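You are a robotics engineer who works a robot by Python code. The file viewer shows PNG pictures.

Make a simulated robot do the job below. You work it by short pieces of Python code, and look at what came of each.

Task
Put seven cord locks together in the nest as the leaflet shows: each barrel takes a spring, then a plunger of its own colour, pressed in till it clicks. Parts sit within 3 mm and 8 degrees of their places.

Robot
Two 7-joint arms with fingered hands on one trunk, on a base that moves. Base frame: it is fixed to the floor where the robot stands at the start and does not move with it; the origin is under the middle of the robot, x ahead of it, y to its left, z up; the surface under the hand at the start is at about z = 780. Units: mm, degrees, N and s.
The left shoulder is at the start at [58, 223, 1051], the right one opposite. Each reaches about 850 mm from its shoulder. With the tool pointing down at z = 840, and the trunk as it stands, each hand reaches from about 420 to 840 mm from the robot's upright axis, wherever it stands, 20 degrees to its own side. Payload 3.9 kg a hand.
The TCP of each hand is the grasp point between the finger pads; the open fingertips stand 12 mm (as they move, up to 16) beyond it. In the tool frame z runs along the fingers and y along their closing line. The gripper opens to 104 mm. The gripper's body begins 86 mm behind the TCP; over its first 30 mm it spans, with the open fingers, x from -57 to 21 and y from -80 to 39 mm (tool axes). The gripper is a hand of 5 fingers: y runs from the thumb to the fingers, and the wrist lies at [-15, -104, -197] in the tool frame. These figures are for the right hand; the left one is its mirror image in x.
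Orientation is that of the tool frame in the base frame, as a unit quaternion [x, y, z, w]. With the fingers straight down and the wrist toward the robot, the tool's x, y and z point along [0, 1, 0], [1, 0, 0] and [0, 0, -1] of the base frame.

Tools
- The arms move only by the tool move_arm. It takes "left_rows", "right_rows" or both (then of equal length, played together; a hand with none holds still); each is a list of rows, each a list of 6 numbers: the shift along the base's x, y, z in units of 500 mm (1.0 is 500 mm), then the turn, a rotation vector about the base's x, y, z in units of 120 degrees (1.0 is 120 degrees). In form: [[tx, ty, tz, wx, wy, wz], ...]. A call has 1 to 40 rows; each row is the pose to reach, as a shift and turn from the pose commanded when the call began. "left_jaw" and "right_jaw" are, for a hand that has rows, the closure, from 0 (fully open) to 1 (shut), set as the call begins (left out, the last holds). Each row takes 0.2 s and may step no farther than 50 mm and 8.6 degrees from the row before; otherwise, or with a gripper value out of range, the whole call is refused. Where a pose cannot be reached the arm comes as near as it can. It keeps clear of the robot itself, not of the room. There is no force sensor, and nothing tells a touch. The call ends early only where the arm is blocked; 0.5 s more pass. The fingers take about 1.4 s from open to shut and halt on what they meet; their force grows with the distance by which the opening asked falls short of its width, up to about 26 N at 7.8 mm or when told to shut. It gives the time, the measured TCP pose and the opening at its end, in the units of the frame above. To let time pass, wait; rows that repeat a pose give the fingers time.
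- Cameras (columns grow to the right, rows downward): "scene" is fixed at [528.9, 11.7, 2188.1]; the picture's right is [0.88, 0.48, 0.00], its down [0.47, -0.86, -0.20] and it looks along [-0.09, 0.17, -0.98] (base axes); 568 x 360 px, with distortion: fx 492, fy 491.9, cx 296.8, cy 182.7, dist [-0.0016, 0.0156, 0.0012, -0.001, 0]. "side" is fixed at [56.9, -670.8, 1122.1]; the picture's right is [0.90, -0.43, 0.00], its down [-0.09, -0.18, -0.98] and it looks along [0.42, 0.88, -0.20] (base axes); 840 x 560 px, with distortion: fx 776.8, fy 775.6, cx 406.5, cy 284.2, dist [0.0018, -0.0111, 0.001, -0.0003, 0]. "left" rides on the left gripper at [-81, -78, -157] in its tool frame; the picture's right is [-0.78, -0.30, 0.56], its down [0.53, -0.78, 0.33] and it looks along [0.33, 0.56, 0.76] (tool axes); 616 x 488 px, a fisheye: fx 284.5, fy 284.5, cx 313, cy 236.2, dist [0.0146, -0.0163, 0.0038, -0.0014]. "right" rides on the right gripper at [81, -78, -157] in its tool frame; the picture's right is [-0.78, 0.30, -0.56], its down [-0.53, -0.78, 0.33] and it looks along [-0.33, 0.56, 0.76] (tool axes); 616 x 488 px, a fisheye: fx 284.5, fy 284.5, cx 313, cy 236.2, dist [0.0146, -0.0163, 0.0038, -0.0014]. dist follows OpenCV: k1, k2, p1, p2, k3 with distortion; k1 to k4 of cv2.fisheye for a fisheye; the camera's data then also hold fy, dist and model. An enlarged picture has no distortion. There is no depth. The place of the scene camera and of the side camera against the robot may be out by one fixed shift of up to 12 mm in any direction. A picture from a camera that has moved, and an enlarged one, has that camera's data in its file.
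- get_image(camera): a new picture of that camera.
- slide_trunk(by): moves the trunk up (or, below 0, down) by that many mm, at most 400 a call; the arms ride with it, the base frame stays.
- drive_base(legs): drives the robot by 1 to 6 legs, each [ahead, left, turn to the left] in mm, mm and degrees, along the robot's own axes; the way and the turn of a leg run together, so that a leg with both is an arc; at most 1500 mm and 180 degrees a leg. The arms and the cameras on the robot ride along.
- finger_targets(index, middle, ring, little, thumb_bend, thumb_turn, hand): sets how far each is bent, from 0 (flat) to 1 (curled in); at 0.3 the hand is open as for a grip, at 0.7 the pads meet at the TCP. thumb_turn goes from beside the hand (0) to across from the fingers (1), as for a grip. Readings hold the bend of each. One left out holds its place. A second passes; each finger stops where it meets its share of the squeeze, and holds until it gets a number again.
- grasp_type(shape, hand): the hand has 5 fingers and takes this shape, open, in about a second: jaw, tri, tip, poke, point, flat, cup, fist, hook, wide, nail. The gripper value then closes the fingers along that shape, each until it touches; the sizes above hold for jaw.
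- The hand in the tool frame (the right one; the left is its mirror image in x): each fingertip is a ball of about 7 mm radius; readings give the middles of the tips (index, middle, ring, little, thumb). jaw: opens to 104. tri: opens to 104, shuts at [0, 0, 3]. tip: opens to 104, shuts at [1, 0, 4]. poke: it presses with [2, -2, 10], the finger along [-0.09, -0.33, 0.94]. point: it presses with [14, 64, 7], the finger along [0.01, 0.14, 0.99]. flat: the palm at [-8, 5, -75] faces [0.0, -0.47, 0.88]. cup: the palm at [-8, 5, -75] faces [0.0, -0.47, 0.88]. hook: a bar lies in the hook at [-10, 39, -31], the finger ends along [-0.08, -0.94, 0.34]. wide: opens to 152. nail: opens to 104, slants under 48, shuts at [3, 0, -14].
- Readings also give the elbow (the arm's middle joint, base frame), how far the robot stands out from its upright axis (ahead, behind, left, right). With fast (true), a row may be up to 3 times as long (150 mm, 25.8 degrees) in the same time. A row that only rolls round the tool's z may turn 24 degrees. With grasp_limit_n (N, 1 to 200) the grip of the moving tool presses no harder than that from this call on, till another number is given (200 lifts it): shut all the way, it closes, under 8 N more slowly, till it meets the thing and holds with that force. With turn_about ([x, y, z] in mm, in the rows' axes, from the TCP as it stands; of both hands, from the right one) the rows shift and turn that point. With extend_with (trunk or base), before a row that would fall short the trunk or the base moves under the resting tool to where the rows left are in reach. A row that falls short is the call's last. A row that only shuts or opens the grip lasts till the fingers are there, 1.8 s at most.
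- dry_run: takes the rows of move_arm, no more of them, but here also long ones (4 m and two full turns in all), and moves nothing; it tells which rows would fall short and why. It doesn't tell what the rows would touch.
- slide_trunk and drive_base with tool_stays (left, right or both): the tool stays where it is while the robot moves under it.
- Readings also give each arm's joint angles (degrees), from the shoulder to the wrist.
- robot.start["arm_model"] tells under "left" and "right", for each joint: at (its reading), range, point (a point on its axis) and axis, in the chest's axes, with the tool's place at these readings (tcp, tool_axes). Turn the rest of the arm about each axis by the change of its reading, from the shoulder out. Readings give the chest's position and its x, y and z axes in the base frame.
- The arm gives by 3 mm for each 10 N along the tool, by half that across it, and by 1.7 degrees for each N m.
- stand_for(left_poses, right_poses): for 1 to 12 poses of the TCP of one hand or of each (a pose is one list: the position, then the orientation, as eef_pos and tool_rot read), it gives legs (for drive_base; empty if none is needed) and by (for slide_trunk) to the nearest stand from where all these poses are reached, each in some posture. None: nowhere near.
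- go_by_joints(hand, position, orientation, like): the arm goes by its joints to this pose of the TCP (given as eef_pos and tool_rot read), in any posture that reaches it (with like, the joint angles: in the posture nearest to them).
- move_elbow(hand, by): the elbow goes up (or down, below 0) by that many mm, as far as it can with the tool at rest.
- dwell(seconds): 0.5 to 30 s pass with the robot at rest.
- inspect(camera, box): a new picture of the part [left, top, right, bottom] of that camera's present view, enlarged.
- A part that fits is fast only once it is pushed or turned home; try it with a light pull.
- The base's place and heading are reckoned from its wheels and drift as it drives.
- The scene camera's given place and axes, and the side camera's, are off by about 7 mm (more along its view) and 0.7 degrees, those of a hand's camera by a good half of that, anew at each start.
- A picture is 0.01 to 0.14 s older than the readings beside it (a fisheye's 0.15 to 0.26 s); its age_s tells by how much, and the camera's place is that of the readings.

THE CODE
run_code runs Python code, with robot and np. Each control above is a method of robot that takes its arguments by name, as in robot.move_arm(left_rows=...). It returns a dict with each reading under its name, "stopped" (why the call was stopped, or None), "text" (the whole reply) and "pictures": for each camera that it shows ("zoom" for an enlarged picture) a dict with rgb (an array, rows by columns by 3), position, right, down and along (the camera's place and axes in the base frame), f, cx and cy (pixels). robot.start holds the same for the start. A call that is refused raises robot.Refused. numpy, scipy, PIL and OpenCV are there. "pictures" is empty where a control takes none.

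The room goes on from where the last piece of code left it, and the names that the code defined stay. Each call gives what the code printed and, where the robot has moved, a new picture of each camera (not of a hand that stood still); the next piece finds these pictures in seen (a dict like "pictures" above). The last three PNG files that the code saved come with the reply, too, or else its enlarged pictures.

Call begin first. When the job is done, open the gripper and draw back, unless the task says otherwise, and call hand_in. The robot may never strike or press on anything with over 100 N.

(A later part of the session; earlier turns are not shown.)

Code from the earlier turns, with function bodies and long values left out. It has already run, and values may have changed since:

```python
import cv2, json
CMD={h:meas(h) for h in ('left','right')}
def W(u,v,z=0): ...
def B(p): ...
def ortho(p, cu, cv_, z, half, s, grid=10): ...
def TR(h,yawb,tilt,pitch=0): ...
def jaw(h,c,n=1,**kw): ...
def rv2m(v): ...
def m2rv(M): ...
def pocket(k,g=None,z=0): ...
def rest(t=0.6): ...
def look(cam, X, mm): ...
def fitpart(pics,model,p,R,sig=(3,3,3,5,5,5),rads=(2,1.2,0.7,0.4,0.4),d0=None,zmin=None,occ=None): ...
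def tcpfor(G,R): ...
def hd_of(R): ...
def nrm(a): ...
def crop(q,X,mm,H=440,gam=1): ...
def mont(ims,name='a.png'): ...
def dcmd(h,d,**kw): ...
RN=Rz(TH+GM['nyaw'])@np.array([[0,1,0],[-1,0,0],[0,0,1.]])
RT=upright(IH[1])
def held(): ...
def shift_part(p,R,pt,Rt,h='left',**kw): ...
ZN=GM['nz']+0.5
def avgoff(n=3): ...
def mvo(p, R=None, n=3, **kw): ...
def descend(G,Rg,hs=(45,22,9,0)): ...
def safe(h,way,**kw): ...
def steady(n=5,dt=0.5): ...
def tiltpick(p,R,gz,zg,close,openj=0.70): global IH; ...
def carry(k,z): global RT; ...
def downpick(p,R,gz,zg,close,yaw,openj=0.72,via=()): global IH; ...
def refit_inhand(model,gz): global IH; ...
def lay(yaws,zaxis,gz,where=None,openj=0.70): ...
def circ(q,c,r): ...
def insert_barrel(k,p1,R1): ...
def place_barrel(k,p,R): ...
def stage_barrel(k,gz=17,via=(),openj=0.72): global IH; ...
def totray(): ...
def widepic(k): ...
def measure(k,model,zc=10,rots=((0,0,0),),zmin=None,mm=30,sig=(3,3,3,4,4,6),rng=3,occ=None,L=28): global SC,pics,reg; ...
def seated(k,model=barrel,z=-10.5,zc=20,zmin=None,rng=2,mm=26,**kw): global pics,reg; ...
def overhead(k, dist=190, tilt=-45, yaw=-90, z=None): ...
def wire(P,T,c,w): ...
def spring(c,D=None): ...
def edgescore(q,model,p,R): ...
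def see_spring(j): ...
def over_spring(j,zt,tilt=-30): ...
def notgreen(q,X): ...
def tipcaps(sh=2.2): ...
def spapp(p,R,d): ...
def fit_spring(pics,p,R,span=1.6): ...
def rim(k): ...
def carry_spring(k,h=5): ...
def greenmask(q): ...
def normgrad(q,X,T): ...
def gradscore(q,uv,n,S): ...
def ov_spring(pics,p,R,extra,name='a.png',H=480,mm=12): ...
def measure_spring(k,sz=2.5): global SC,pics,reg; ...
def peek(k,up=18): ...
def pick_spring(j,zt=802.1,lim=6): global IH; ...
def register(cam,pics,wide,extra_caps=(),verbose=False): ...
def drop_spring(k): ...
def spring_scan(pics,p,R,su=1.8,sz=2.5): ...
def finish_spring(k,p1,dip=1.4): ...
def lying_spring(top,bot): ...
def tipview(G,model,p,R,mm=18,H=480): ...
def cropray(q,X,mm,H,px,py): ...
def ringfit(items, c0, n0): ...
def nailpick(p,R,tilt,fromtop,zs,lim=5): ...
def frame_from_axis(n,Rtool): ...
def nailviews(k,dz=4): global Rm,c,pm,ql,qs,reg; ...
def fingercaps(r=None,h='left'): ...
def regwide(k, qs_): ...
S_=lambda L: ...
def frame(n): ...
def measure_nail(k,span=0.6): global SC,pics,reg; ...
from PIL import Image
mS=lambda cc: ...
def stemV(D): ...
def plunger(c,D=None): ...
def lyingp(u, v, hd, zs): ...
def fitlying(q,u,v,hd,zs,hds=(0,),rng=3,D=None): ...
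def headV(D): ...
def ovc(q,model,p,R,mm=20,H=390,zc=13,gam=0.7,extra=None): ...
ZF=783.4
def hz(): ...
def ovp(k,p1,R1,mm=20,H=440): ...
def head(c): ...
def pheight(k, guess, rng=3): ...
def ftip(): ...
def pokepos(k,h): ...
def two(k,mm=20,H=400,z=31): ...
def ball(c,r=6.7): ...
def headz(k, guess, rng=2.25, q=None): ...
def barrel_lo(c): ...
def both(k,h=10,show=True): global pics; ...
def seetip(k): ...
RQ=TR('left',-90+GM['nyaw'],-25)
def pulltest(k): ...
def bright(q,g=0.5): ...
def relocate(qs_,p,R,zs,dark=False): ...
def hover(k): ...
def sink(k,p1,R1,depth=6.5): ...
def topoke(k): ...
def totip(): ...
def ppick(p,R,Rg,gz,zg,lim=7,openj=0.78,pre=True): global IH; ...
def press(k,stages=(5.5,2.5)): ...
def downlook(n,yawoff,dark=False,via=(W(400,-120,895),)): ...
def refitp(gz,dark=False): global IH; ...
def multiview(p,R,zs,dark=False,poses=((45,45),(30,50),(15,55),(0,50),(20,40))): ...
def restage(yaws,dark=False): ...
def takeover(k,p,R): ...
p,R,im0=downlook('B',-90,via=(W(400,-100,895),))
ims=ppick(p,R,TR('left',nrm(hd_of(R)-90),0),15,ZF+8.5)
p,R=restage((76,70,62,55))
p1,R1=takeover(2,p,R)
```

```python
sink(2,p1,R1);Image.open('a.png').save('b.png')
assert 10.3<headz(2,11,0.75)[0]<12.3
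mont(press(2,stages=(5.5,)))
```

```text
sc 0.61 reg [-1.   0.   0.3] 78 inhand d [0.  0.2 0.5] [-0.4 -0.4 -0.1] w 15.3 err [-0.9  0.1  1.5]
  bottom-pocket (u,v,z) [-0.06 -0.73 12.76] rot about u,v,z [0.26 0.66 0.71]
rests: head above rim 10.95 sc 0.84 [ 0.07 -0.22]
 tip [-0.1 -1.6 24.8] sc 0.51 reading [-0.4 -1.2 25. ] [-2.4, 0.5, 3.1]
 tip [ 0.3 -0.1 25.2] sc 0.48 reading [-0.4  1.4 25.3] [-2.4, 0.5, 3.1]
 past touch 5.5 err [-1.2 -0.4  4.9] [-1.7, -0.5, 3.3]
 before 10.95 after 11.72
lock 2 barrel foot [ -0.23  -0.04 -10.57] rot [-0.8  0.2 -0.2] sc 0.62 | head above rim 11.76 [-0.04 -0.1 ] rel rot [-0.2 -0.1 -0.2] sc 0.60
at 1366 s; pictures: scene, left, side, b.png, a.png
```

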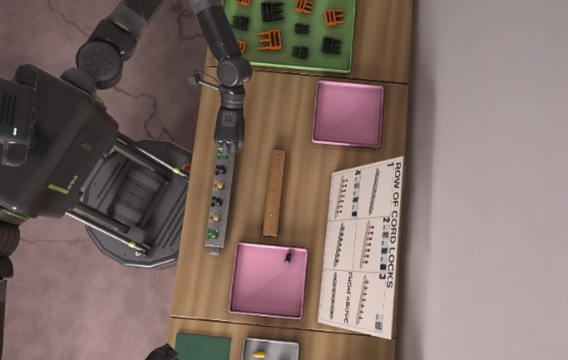

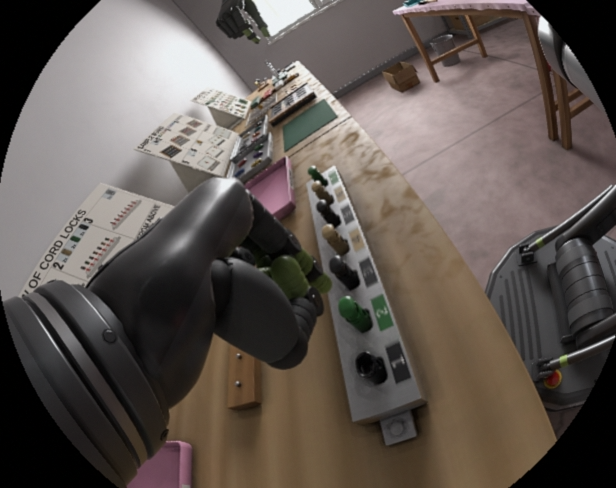

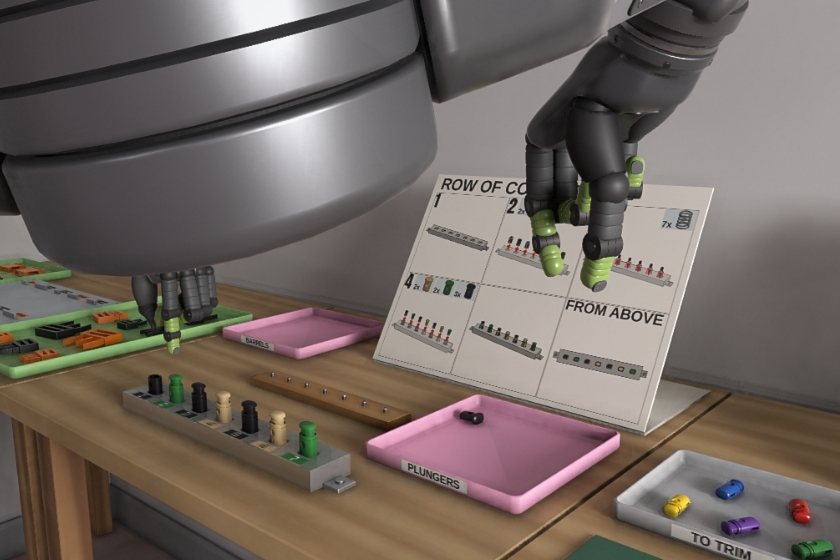

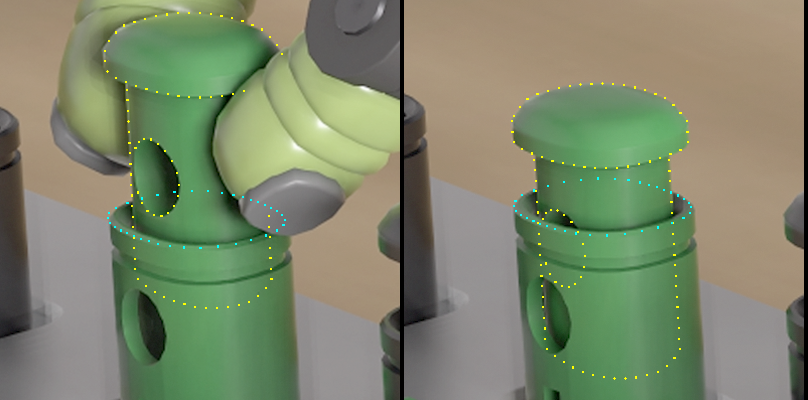

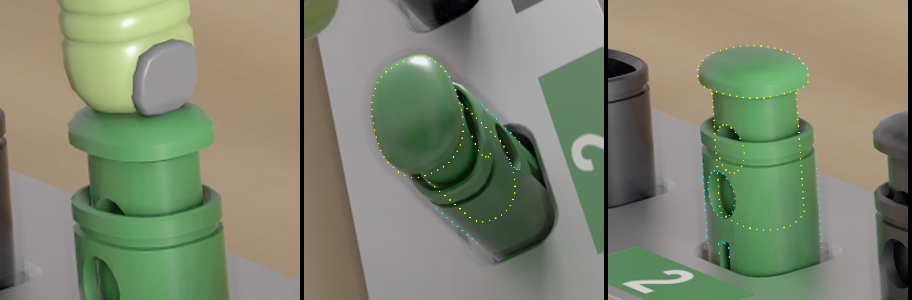

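```python
totip()
p,R,im0=downlook('A',90,dark=True,via=(W(400,-60,895),))
ims=ppick(p,R,TR('left',nrm(hd_of(R)+90),0),15,ZF+8.5);mont([cv2.resize(im0[1],(300,300))]+ims)
```

```text
at [ 482.76 -138.81  789.36] hd -98.0 sc 0.43
at grip [ 0.26 -0.98 -0.7 ] offs [[1.3, -1.7, -0.9], [1.4, -1.4, -1.6], [0.6, -1.3, -1.8], [0.8, -0.5, -0.7]] [81.3, 15.0, -90.3, 74.4, 41.3, -75.4, 82.3] elbow z 1040.2
down [ 0.21 -1.61  0.8 ] [-0.83 -0.37  2.1 ]
closed 11.9 [-0.9 13.2  3.8] [  0.3 -12.2   3.4] [0.1 1.3 3. ]
lifted 10.4 [-0.9 13.2  3.8] [ -0.5 -12.2   2.7]
at 1387 s; pictures: scene, left, side, a.png
```

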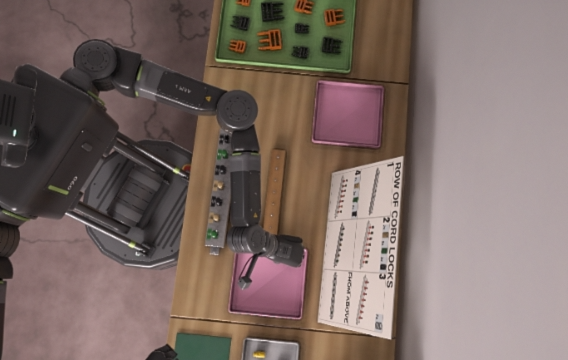

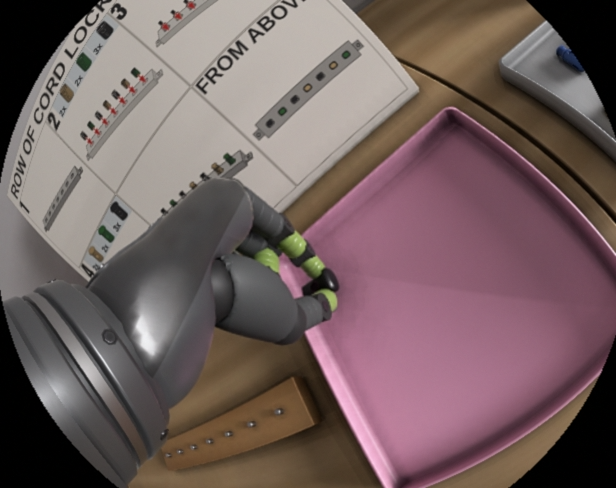

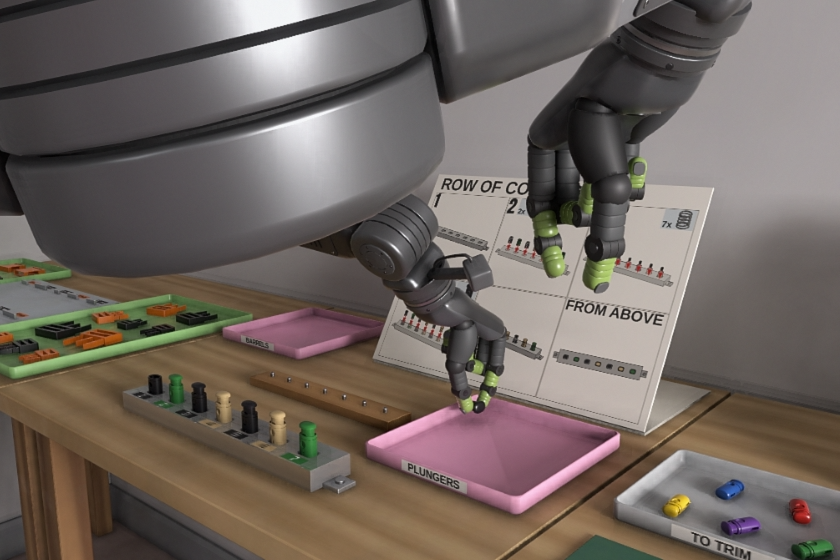

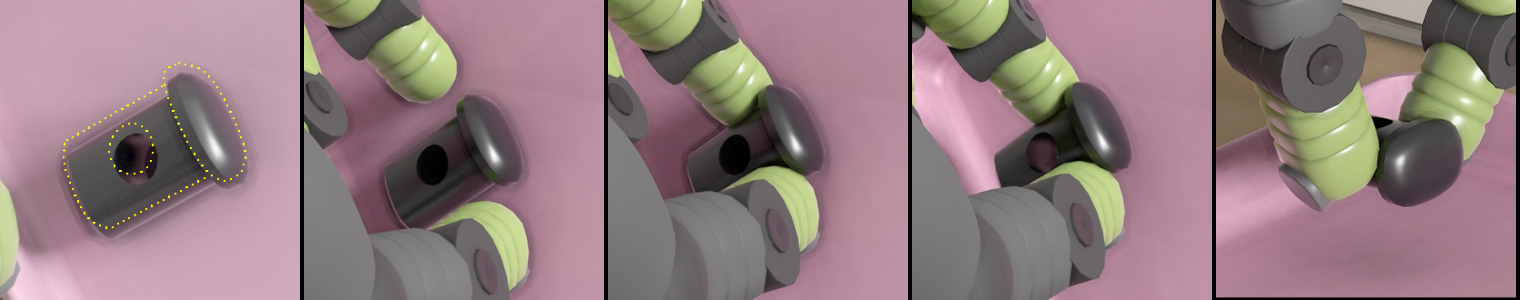

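```python
p,R=restage((-104,-100,-95),dark=True)
```

```text
in hand sc 0.72 grip pt [0.07 1.09 6.73] [-0.37 -0.45 -1.54] [-0.9 13.2  3.8] [ -0.5 -12.2   2.7]
in hand sc 0.75 grip pt [0.1  1.08 7.17] [-2.03 -0.12  0.3 ] [-0.9 13.2  3.8] [ -0.5 -12.2   2.7]
laid yaw -104 [0.68 1.34 1.43] offs [[0.4, 0.8, -0.1], [1.8, -0.3, -0.1], [0.4, -1.1, -1.5]] [73.5, 70.4, -83.4, 75.7, 125.1, -69.3, -88.0]
[474.1  255.51 785.97] 168.71324073638414 0.09377047575013567
Traceback (most recent call last):
  File "code168", line 1, in <module>
    p,R=restage((-104,-100,-95),dark=True)
        ~~~~~~~^^^^^^^^^^^^^^^^^^^^^^^^^^^
  File "code160", line 8, in restage
    p,R,sc=fitlying(bright(qa) if dark else qa,c[0],c[1],hd,780.0,hds=(0,-5,5,-10,10),rng=5);print(B(p+13.15*R[:,2]),hd_of(R),sc);mont([im,ovc(qa,plunger,p,R,mm=24,H=300,gam=0.6)]);assert sc>0.35
                                                                                                                                                                                            ^^^^^^^
AssertionError
at 1406 s; pictures: scene, left, side, a.png
```

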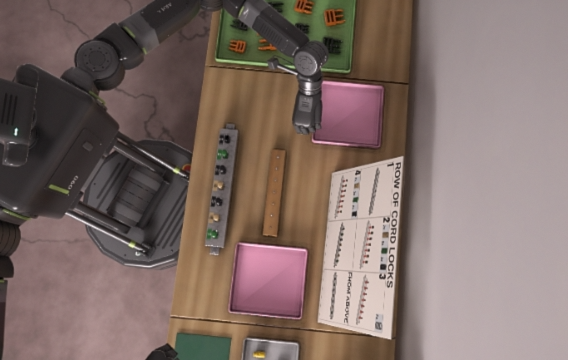

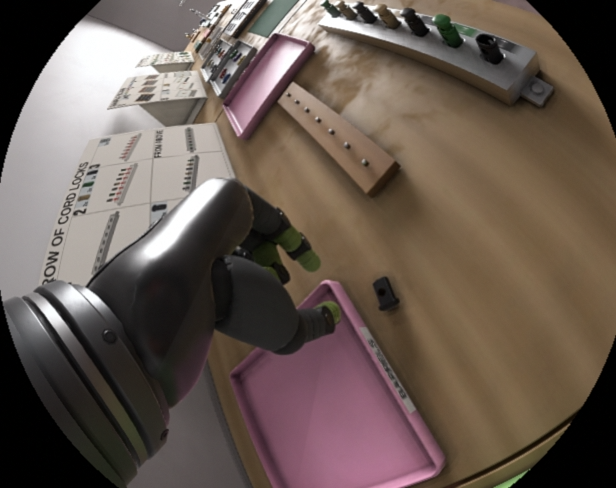

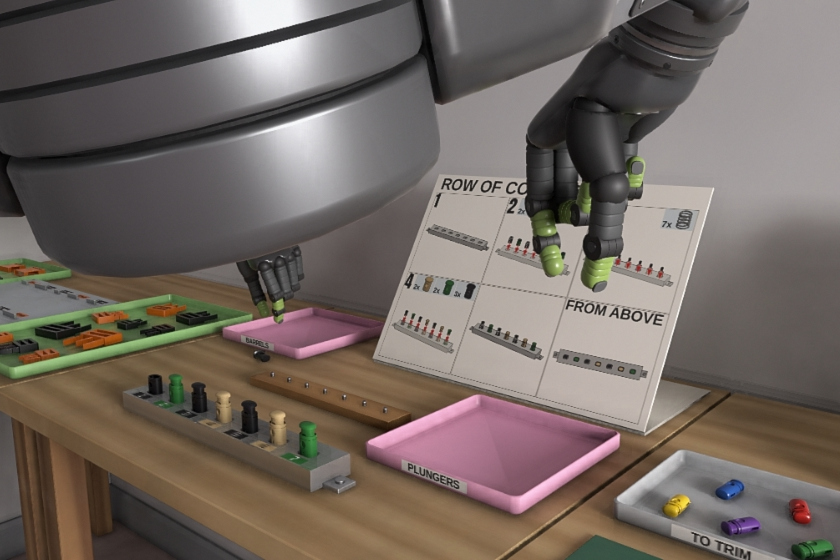

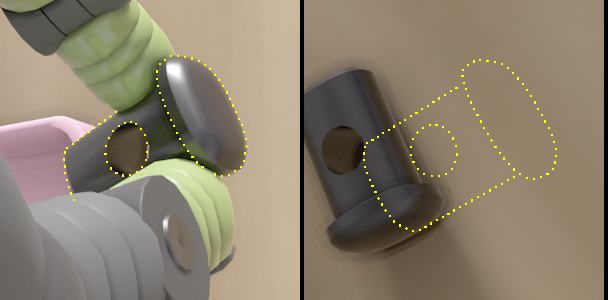

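```python
q=look('left',W(487,250,786),35);q['caps']=fingercaps()
Image.fromarray(np.array(ortho(bright(q),487,250,787,30,9,10))).save('a.png')
```

```text
at 1406 s; pictures: a.png
```

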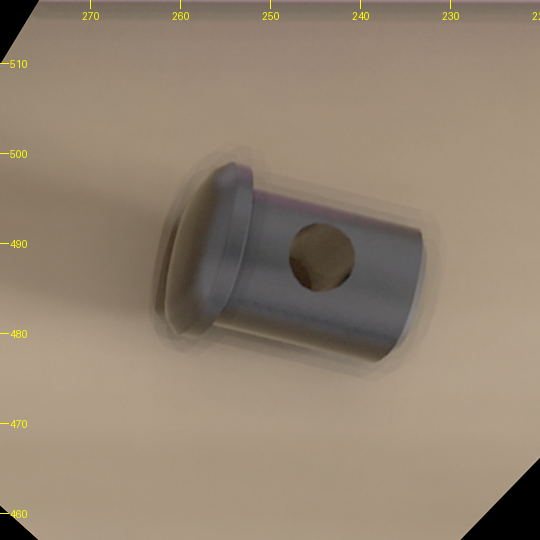

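```python
p,R,sc=fitlying(bright(q),487,247,77,780.0,hds=(0,-4,4),rng=3);print(B(p+13.15*R[:,2]),hd_of(R),sc)
Rg=TR('left',nrm(hd_of(R)-90),0);G=p+15*R[:,2];G[2]=788.5;C=[B(p+13.15*R[:,2])];hds=[hd_of(R)]
safe('left',[(W(490,245,865),TR('left',-60,0))],step=30,astep=7)
for h in (80,65,52):
    safe('left',[(tcpfor(G+[0,0,h],Rg),Rg)],step=30,astep=7);rest(0.5);q=look('left',p+13*R[:,2],28);q['caps']=fingercaps()
    p1,R1,sc=fitlying(bright(q),*C[0][:2],hds[0],780.0,hds=(0,-3,3),rng=4);print(B(p1+13.15*R1[:,2]),hd_of(R1),sc)
    if sc>0.4: C.append(B(p1+13.15*R1[:,2]));hds.append(hd_of(R1))
c=np.mean(C,0);p,R=lyingp(c[0]-0.7,c[1],np.mean(hds),780.0)
jaw('left',0.70);rest(0.5)
mont(ppick(p,R,TR('left',nrm(hd_of(R)-90),0),15,788.5,openj=0.78,pre=False))
```

```text
[487.13 246.91 785.97] 78.36691083753055 0.6560385150411028
[486.87 244.97 785.97] 78.31271283287157 0.5540545611019478
[488.21 246.99 785.97] 78.31870460248187 0.6592880606851137
[486.68 247.18 785.97] 78.30340156496571 0.6333657439707974
at grip [ 0.31 -0.46 -0.4 ] offs [[1.2, 0.4, -1.3], [1.5, -0.1, -2.6], [0.6, -0.5, -1.3], [0.8, 0.4, -1.3]] [72.0, 78.9, -88.2, 109.5, 44.7, -48.5, 61.1] elbow z 1091.5
down [0.68 1.66 1.2 ] [-0.34  1.63  2.5 ]
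closed 9.8 [-0.6 11.7  4.1] [  0.  -13.8   2.6] [-0.52  0.95  2.1 ]
lifted 9.7 [-0.6 11.7  4.1] [  0.  -13.8   2.6]
at 1425 s; pictures: scene, left, side, a.png
```

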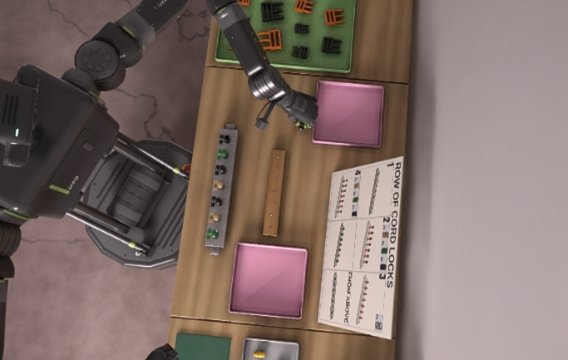

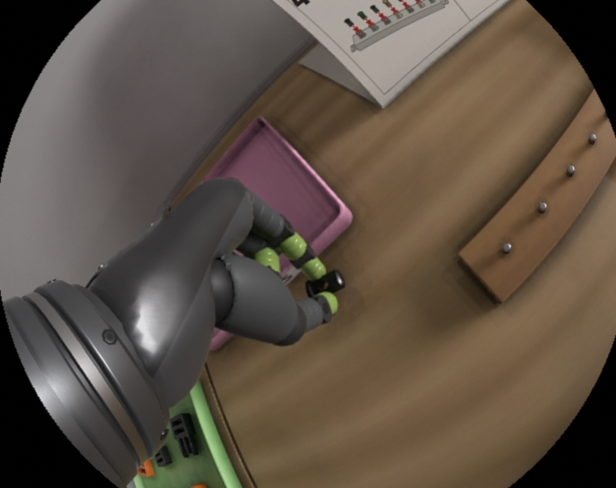

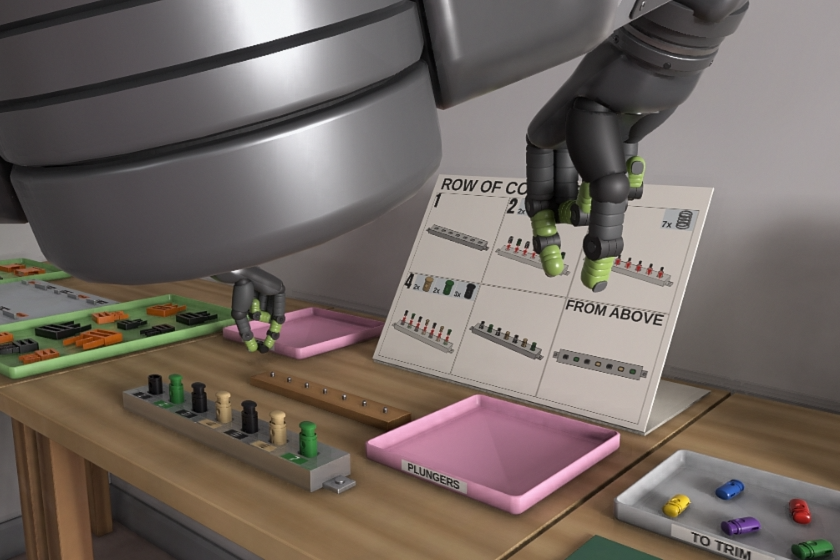

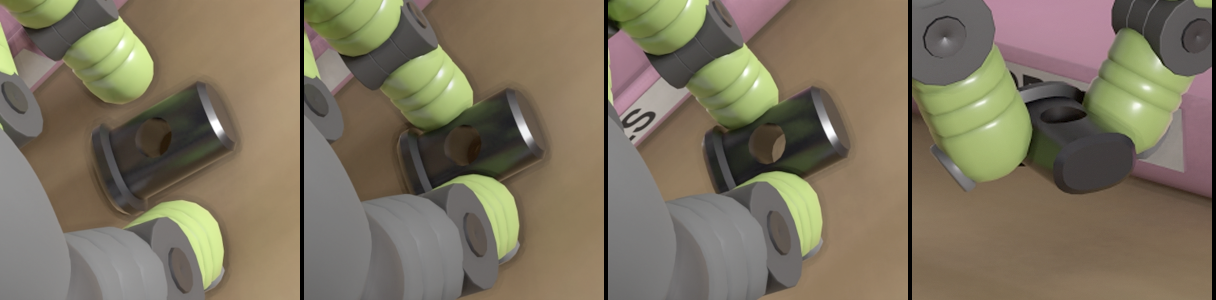

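```python
def restage2(yaws,dark=False,zaxis=786.2):
    dcmd('left',[0,0,55],step=15);im=refitp(15,dark)
    c,hd=lay(yaws,zaxis,15,openj=0.76)
    safe('left',[(W(500,265,860),TR('left',-20,0)),(W(500,235,850),TR('left',-100,10))],step=45,astep=8);rest()
    qa=look('left',W(c[0],c[1],786),28);qa['caps']=fingercaps()
    p,R,sc=fitlying(bright(qa) if dark else qa,c[0],c[1],hd,780.0,hds=(0,-5,5,-10,10),rng=5);print(B(p+13.15*R[:,2]),hd_of(R),sc);mont([im,ovc(qa,plunger,p,R,mm=24,H=300,gam=0.6)]);assert sc>0.35
    rays,hds=multiview(p,R,780.0,dark,poses=((5,55),(20,50),(33,50),(45,50)));C=[B(o+d*(785.98-o[2])/d[2]) for o,d in rays]+[B(p+13.15*R[:,2])];c=np.mean(C,0);print('mean',c,np.mean(hds))
    return lyingp(c[0],c[1],float(np.degrees(np.angle(np.mean(np.exp(1j*np.radians(hds)))))),780.0)
p,R=restage2((76,70,62,55),dark=True)
```

```text
in hand sc 0.74 grip pt [-0.23 -0.02  7.15] [-2.15 -0.21  1.51] [-0.6 11.7  4.1] [  0.  -13.8   2.6]
laid yaw 76 [ 0.13 -0.63  0.75] offs [[1.2, -0.6, -1.4], [0.7, -1.5, 0.2], [0.8, -0.4, -1.4]] [78.0, 57.2, -89.3, 98.3, 55.6, -107.2, 140.5]
[472.97 254.5  785.97] 165.89580654240973 0.6542683476355953
  5 [473.  253.2 786. ] 166.0 0.67
  20 [473.6 252.6 786. ] 165.8 0.73
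  33 [471.5 254.3 786. ] 165.7 0.63
  45 [473.4 252.8 786. ] 165.9 0.75
tri [473.19 252.93 785.57] [0.07, 0.66, 1.05, 0.49]
mean [472.89 253.47 785.98] 165.84403561834696
at 1449 s; pictures: scene, left, side, a.png
```

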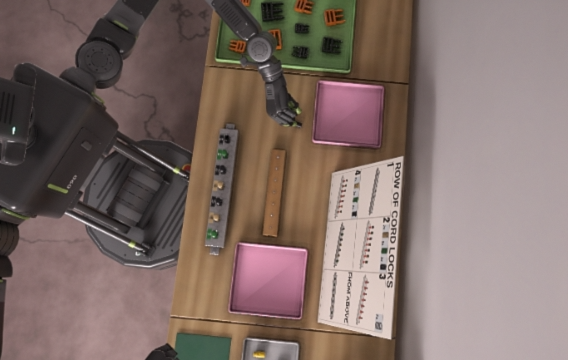

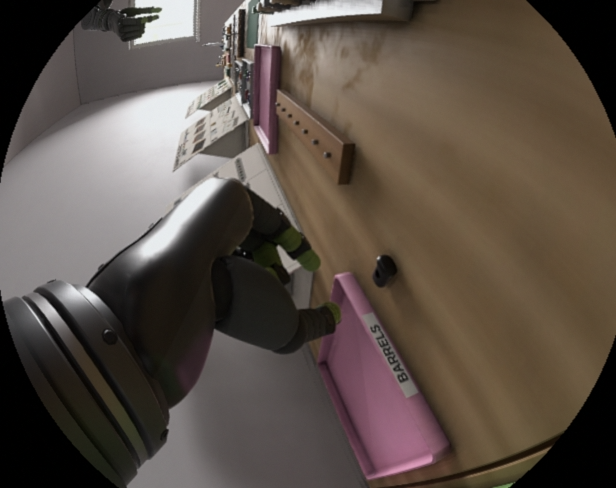

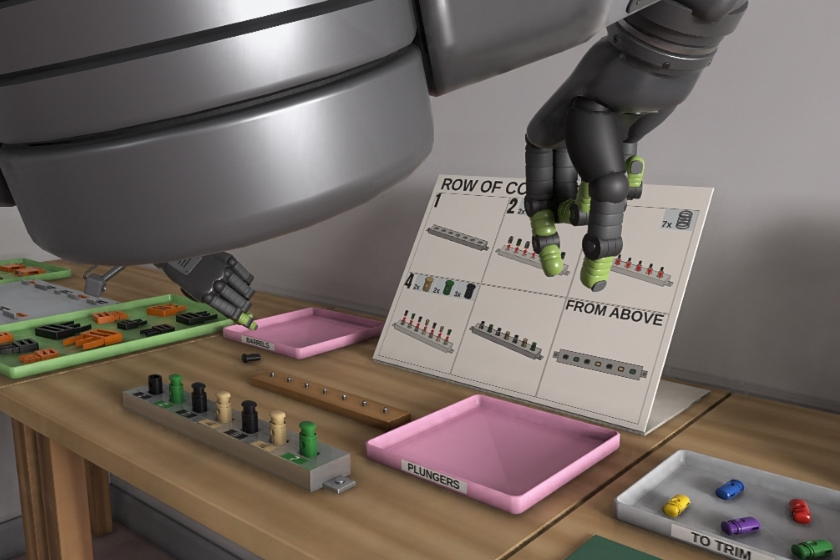

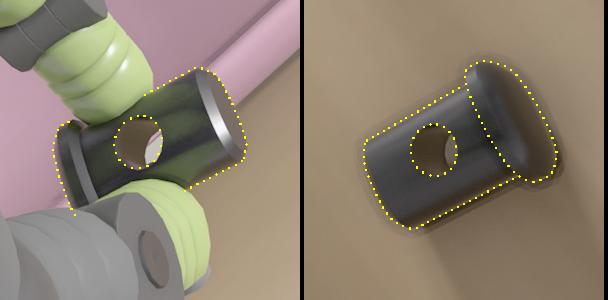

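```python
jaw('left',0.70);rest(0.5)
p1,R1=takeover(1,p,R)
```

```text
at grip [-1.24 -1.34  0.02] offs [[1.3, -1.1, -1.1], [-0.2, -0.8, -2.6], [1.3, -1.2, -1.3], [2.0, 0.3, -1.7]] [67.3, 89.0, -95.3, 104.4, 156.2, -16.7, -145.3] elbow z 1103.4
down [-0.07  0.12  1.32] [-1.18  0.81  2.62]
closed 10.6 [-0.5 13.1  3.6] [ -0.9 -11.8   3.2] [-0.99  0.51  3.02]
lifted 11.2 [-1.  13.7  4.2] [ -1.4 -13.5   3. ]
[-1.  13.7  4.2] [ -0.5 -12.9   2.5]
sc 0.65 reg [-0.1  0.8 -0.7] 32 inhand d [-0.3  0.4 -0.5] [ 2.3  0.2 -0.5] w 11.1 err [-2.1  0.1  1. ]
  bottom-pocket (u,v,z) [-1.04 -1.81 35.28] rot about u,v,z [ 2.26 -0.22 -0.94]
sc 0.58 reg [-0.1  0.1 -0.8] 52 inhand d [ 0.8  0.2 -0.1] [1.7 0.3 3.2] w 11.0 err [-1.4  0.8  0.9]
  bottom-pocket (u,v,z) [ 1.23  0.7  21.99] rot about u,v,z [-0.59 -0.52 -3.55]
[-1.82  0.68  4.3 ]
at 1472 s; pictures: scene, left, side, b.png, a.png
```

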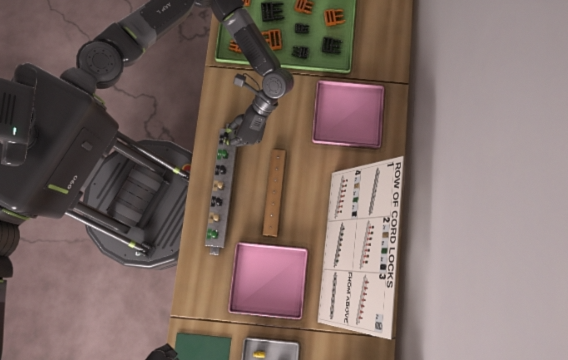

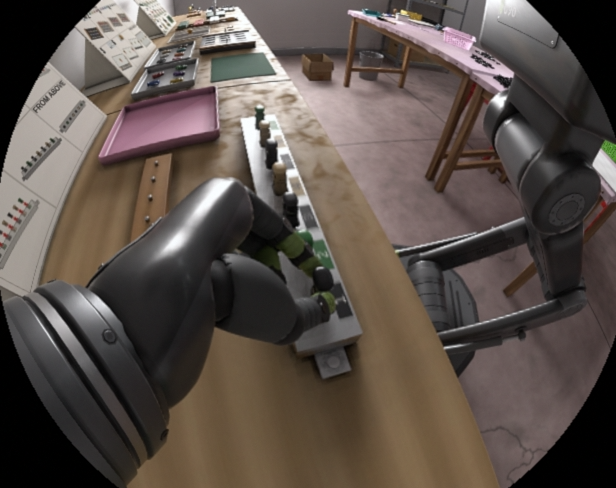

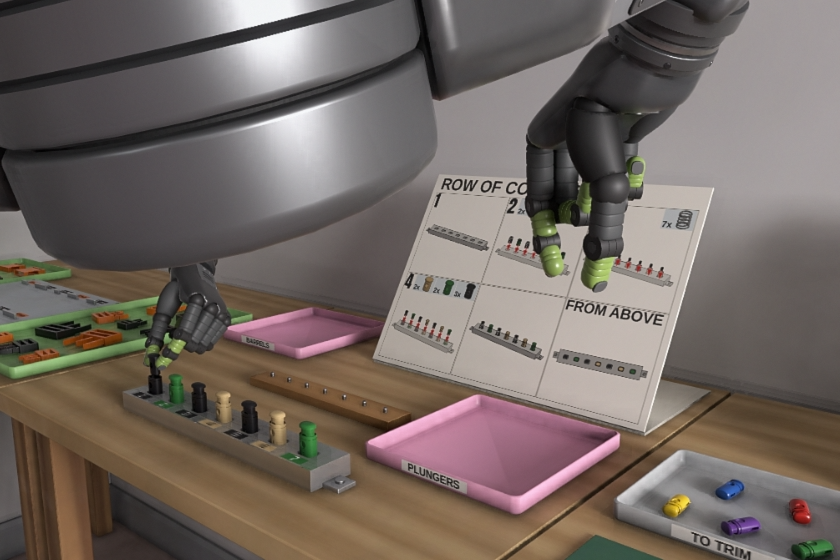

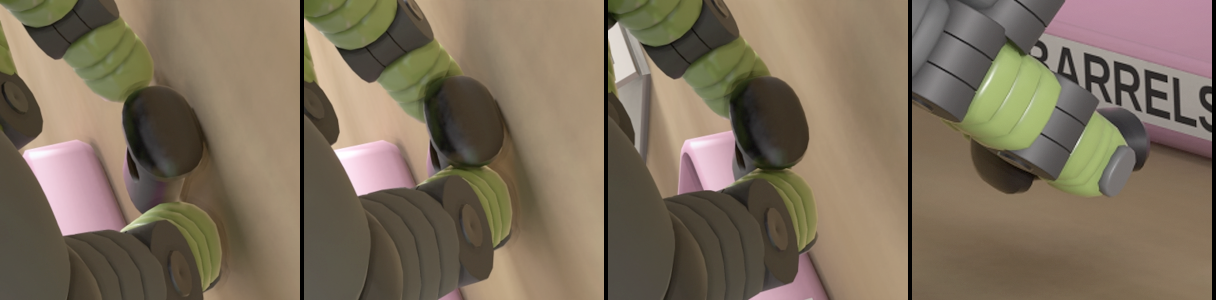

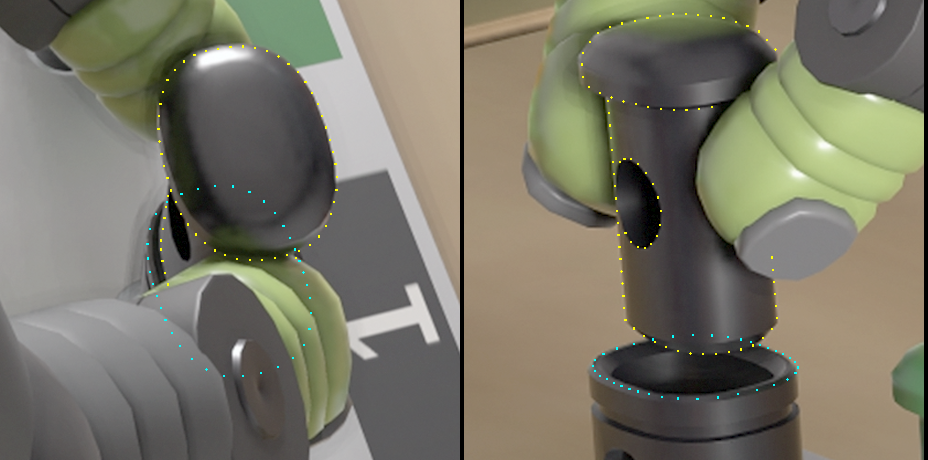

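```python
shift_part(p1,R1,pocket(1,z=19.7+2.8)+W(-0.2,0.1,0),RT,step=2,astep=1.2)
p1,R1=measure(1,plunger,zc=9,mm=28,rng=2);ovp(1,p1,R1,20,460)
```

```text
sc 0.65 reg [-0.5 -0.4  0.5] 57 inhand d [-0.8  0.  -0.2] [-1.8 -0.2 -2.3] w 11.1 err [-1.1  0.9  1.1]
  bottom-pocket (u,v,z) [-0.38  0.03 23.48] rot about u,v,z [-0.21  0.48  2.91]
at 1474 s; pictures: scene, left, side, a.png
```

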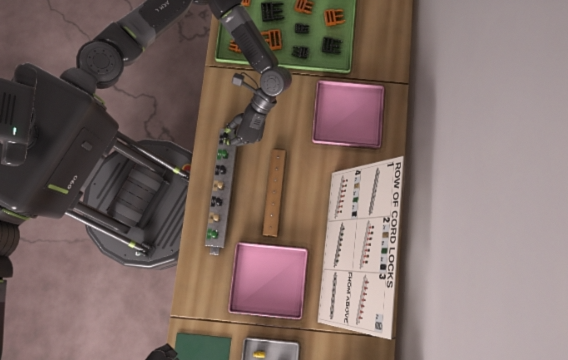

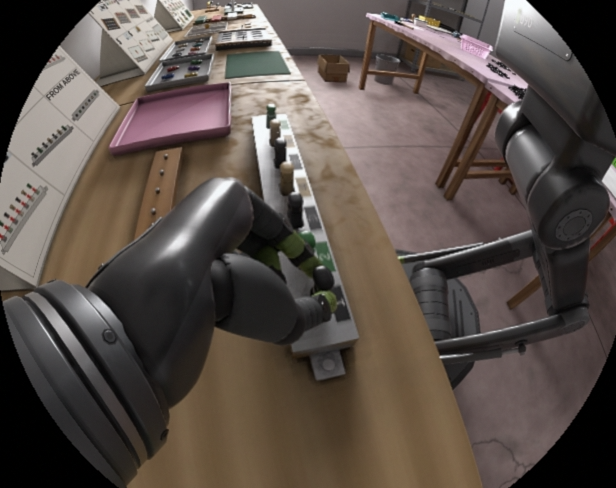

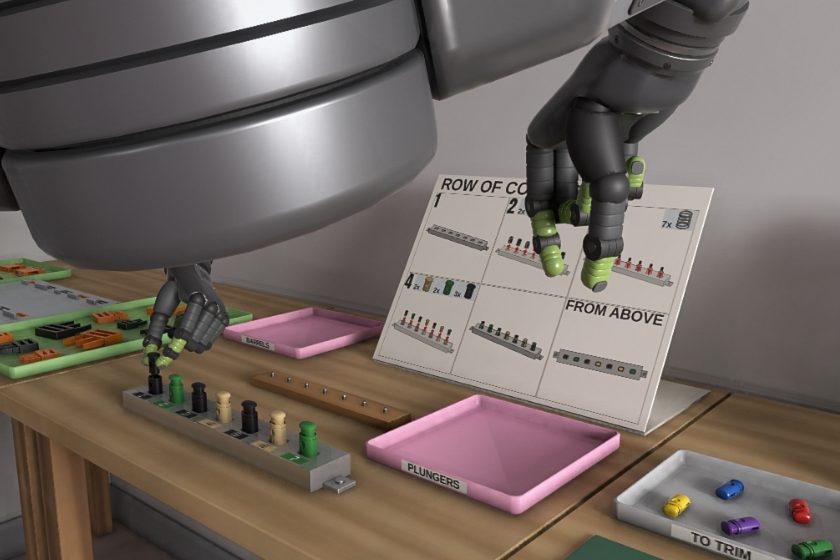

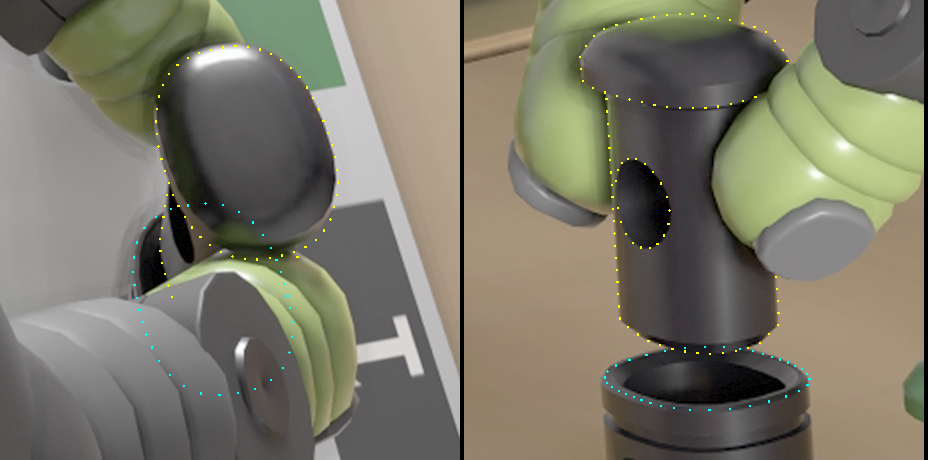

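```python
sink(1,p1,rv2m(0.25*m2rv(RT@R1.T))@R1);Image.open('a.png').save('b.png')
assert 10.3<headz(1,11,0.75)[0]<12.3
mont(press(1,stages=(5.5,)))
```

```text
sc 0.73 reg [-0.2 -0.1 -1.1] 60 inhand d [0.9 0.3 0.6] [1.9 0.1 4.6] w 9.8 err [-0.9  1.   1.7]
  bottom-pocket (u,v,z) [ 0.28 -0.24 12.8 ] rot about u,v,z [-1.67 -0.29 -3.6 ]
rests: head above rim 11.07 sc 0.75 [-0.27  0.03]
 tip [ 0.3 -2.3 24.8] sc 0.50 reading [ 0.4 -1.3 26.9] [-1.6, 0.5, 2.3]
 tip [ 0.6  1.  24.9] sc 0.32 reading [ 2.   1.4 25.2] [-1.6, 0.5, 2.3]
 past touch 5.5 err [-1.9 -0.4  5.4] [-1.6, 1.0, 2.8]
 before 11.08 after 11.72
lock 1 barrel foot [ -0.28   0.11 -10.59] rot [-0.3  0.1 -0.3] sc 0.60 | head above rim 11.98 [ 0.22 -0.15] rel rot [-0.2  0.1 -0.3] sc 0.59
at 1495 s; pictures: scene, left, side, b.png, a.png
```

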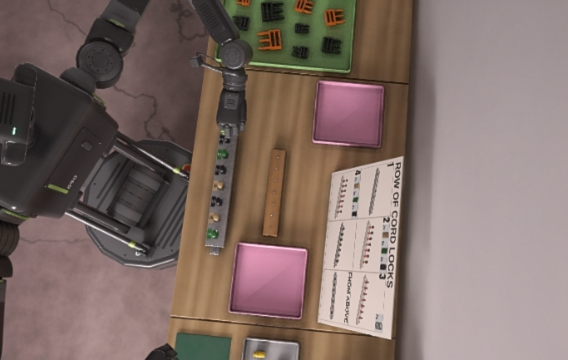

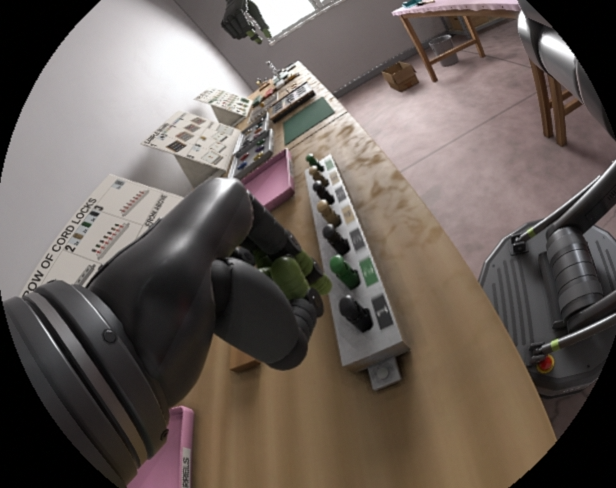

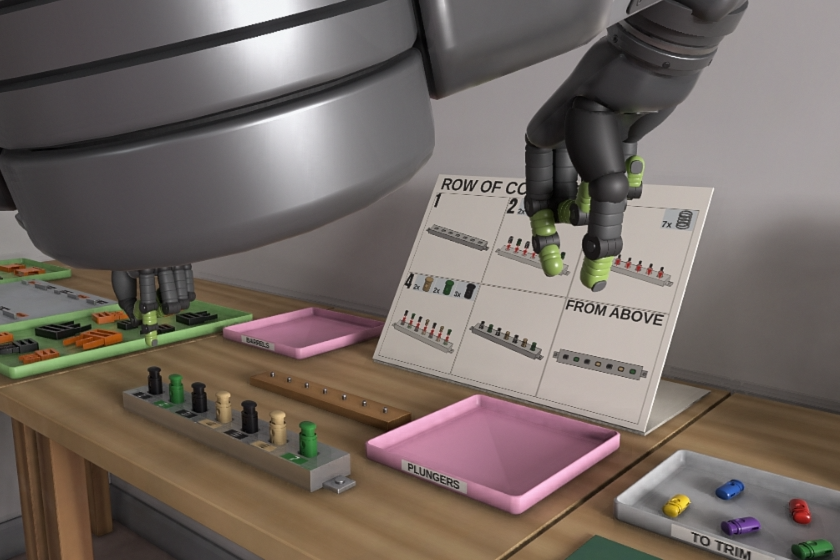

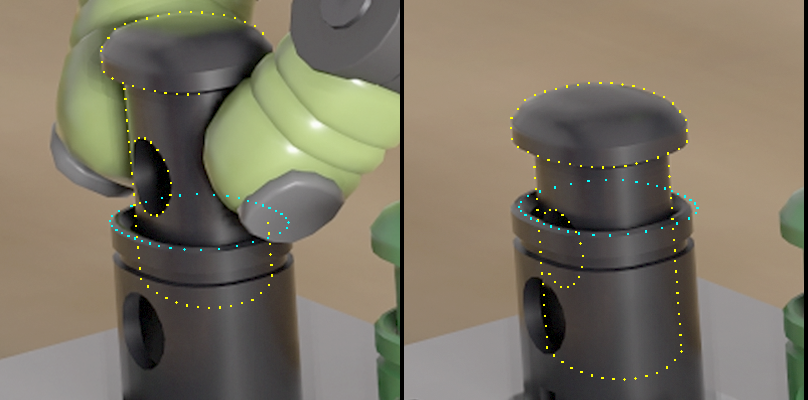

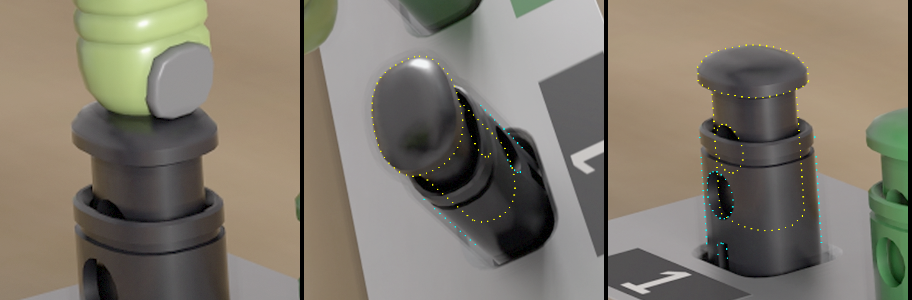

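```python
totip();jaw('left',0.74,grasp_limit_n=200)
def pulltest(k):
    G=pocket(k,z=19.7+8.8);a=CMD['left'][0]
    safe('left',[(np.r_[a[:2],max(a[2],864)],None),(tcpfor(G+[0,0,34],RQ),RQ)],step=30);descend(G,RQ,hs=(24,15,7,0))
    X=pocket(k,z=16);s0=look('side',X,28)
    r=jaw('left',1.0,grasp_limit_n=5);r=rest(0.5);w=r['left_width']
    dcmd('left',[0,0,3],step=1);rest(0.5);s2=look('side',X,28)
    dcmd('left',[0,0,-3],step=1);rest(0.5);jaw('left',0.74);rest(0.5);dcmd('left',[0,0,12],step=4);dcmd('left',[0,0,22],step=12);rest(0.5);s3=look('side',X,28)
    out=[]
    for q in (s0,s2,s3):
        o=max((fitpart([q],barrel_lo,pocket(k,z=-10.45+d),RN,sig=(.6,.6,3,2,2,3),rads=(1,.6,.4),zmin=ZN+2) for d in (0,1,2,3)),key=lambda o:o[2]);out.append(round(float(B(o[0]-pocket(k))[2]+10.45),1))
    print('lock',k,'w',w,'barrel lift: before,pulled,after',out)
    return np.vstack([crop(q,X,24,280,0.6) for q in (s2,s3)])
mont([pulltest(k) for k in (1,2,4)])
```

```text
at grip [-0.01  0.95  0.39] offs [[0.9, -0.8, -0.7], [0.4, -0.8, -0.9], [1.6, 0.6, -2.5], [1.0, -1.3, -1.7]] [66.1, 81.3, -80.0, 113.6, 123.2, -60.6, -43.0] elbow z 1088.5
lock 1 w 11.0 barrel lift: before,pulled,after [-0.1, 1.9, 0.0]
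at grip [ 0.19  0.14 -0.11] offs [[0.4, -0.2, -0.8], [1.3, -0.8, -1.0], [0.2, -0.8, -1.1], [0.4, -0.7, -0.8]] [69.4, 74.8, -81.7, 114.3, 119.3, -58.0, -34.9] elbow z 1075.5
lock 2 w 14.7 barrel lift: before,pulled,after [-0.1, 3.3, -0.3]
at grip [-0.03 -0.12  0.09] offs [[1.7, -1.3, -1.6], [1.8, -1.3, -0.9], [1.0, 0.3, -1.4], [1.5, -0.6, -1.4]] [71.5, 59.9, -81.8, 111.5, 110.9, -54.9, -20.6] elbow z 1049.6
lock 4 w 11.6 barrel lift: before,pulled,after [-0.0, 2.9, 0.1]
at 1546 s; pictures: scene, left, side, a.png
```

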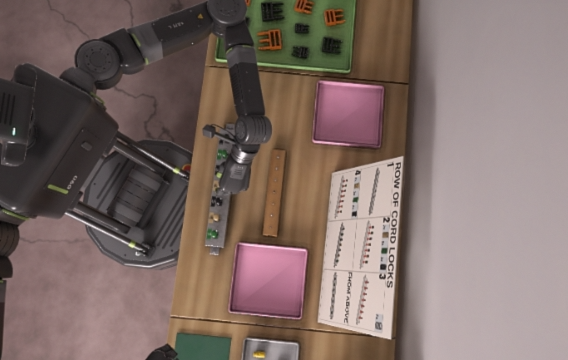

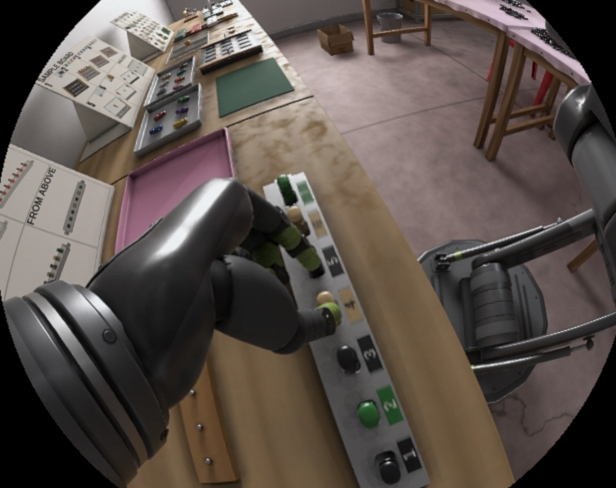

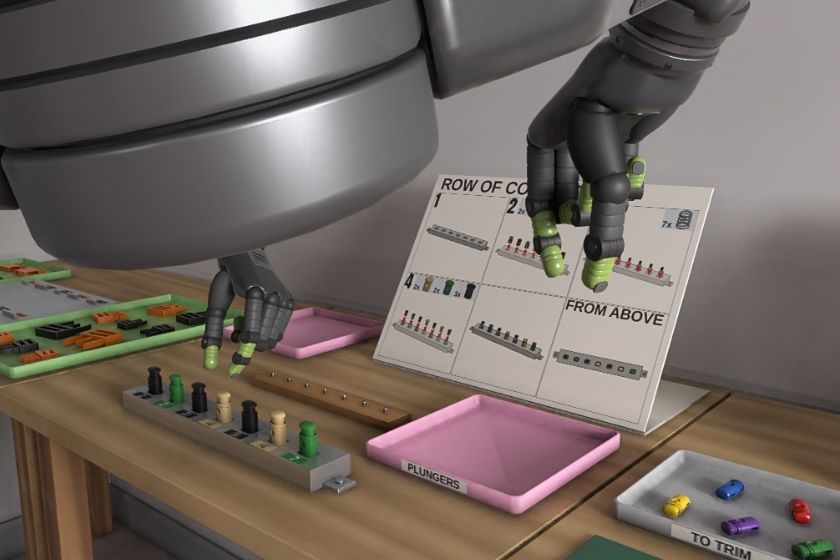

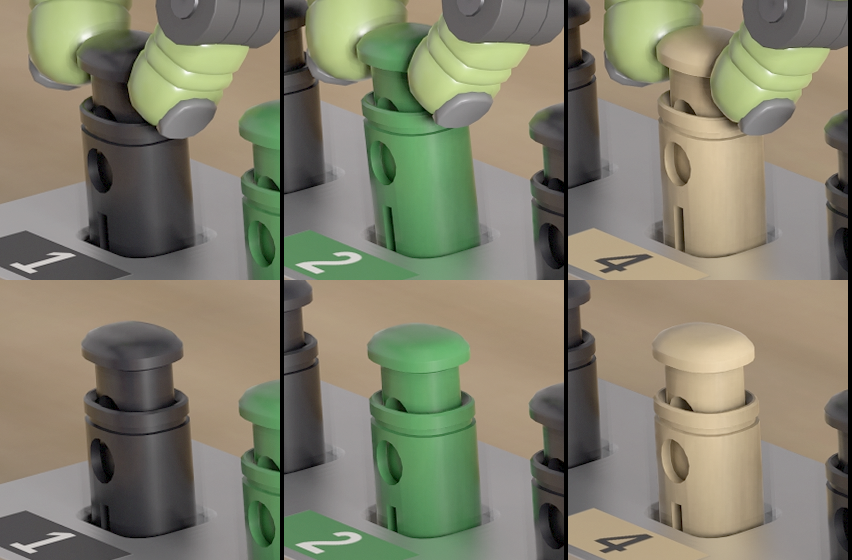

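```python
mont([pulltest(k) for k in (3,5,7)])
```

```text
at grip [-1.03 -0.17 -1.11] offs [[0.3, -1.2, -1.7], [0.3, -0.8, -0.5], [-0.2, -1.6, -1.9], [1.2, -1.0, -0.2]] [70.0, 67.5, -81.2, 113.7, 114.7, -56.2, -27.1] elbow z 1059.9
lock 3 w 13.8 barrel lift: before,pulled,after [0.1, -0.3, 1.2]
at grip [-0.25 -0.64  0.99] offs [[0.8, -2.3, -0.5], [1.3, -1.0, -0.3], [1.4, -2.6, -0.8], [1.4, -1.3, -1.5]] [73.3, 52.0, -83.1, 108.1, 107.8, -53.5, -15.2] elbow z 1042.7
lock 5 w 12.3 barrel lift: before,pulled,after [0.2, 2.3, -0.0]
at grip [-0.47 -0.14  0.19] offs [[0.9, -1.2, -0.3], [1.7, -0.2, -0.8], [0.7, -1.8, -1.9], [1.5, -0.9, -1.2]] [76.6, 36.5, -84.9, 98.3, 104.2, -52.2, -8.1] elbow z 1031.0
lock 7 w 18.0 barrel lift: before,pulled,after [-0.0, 2.0, 0.4]
at 1591 s; pictures: scene, left, side, a.png
```

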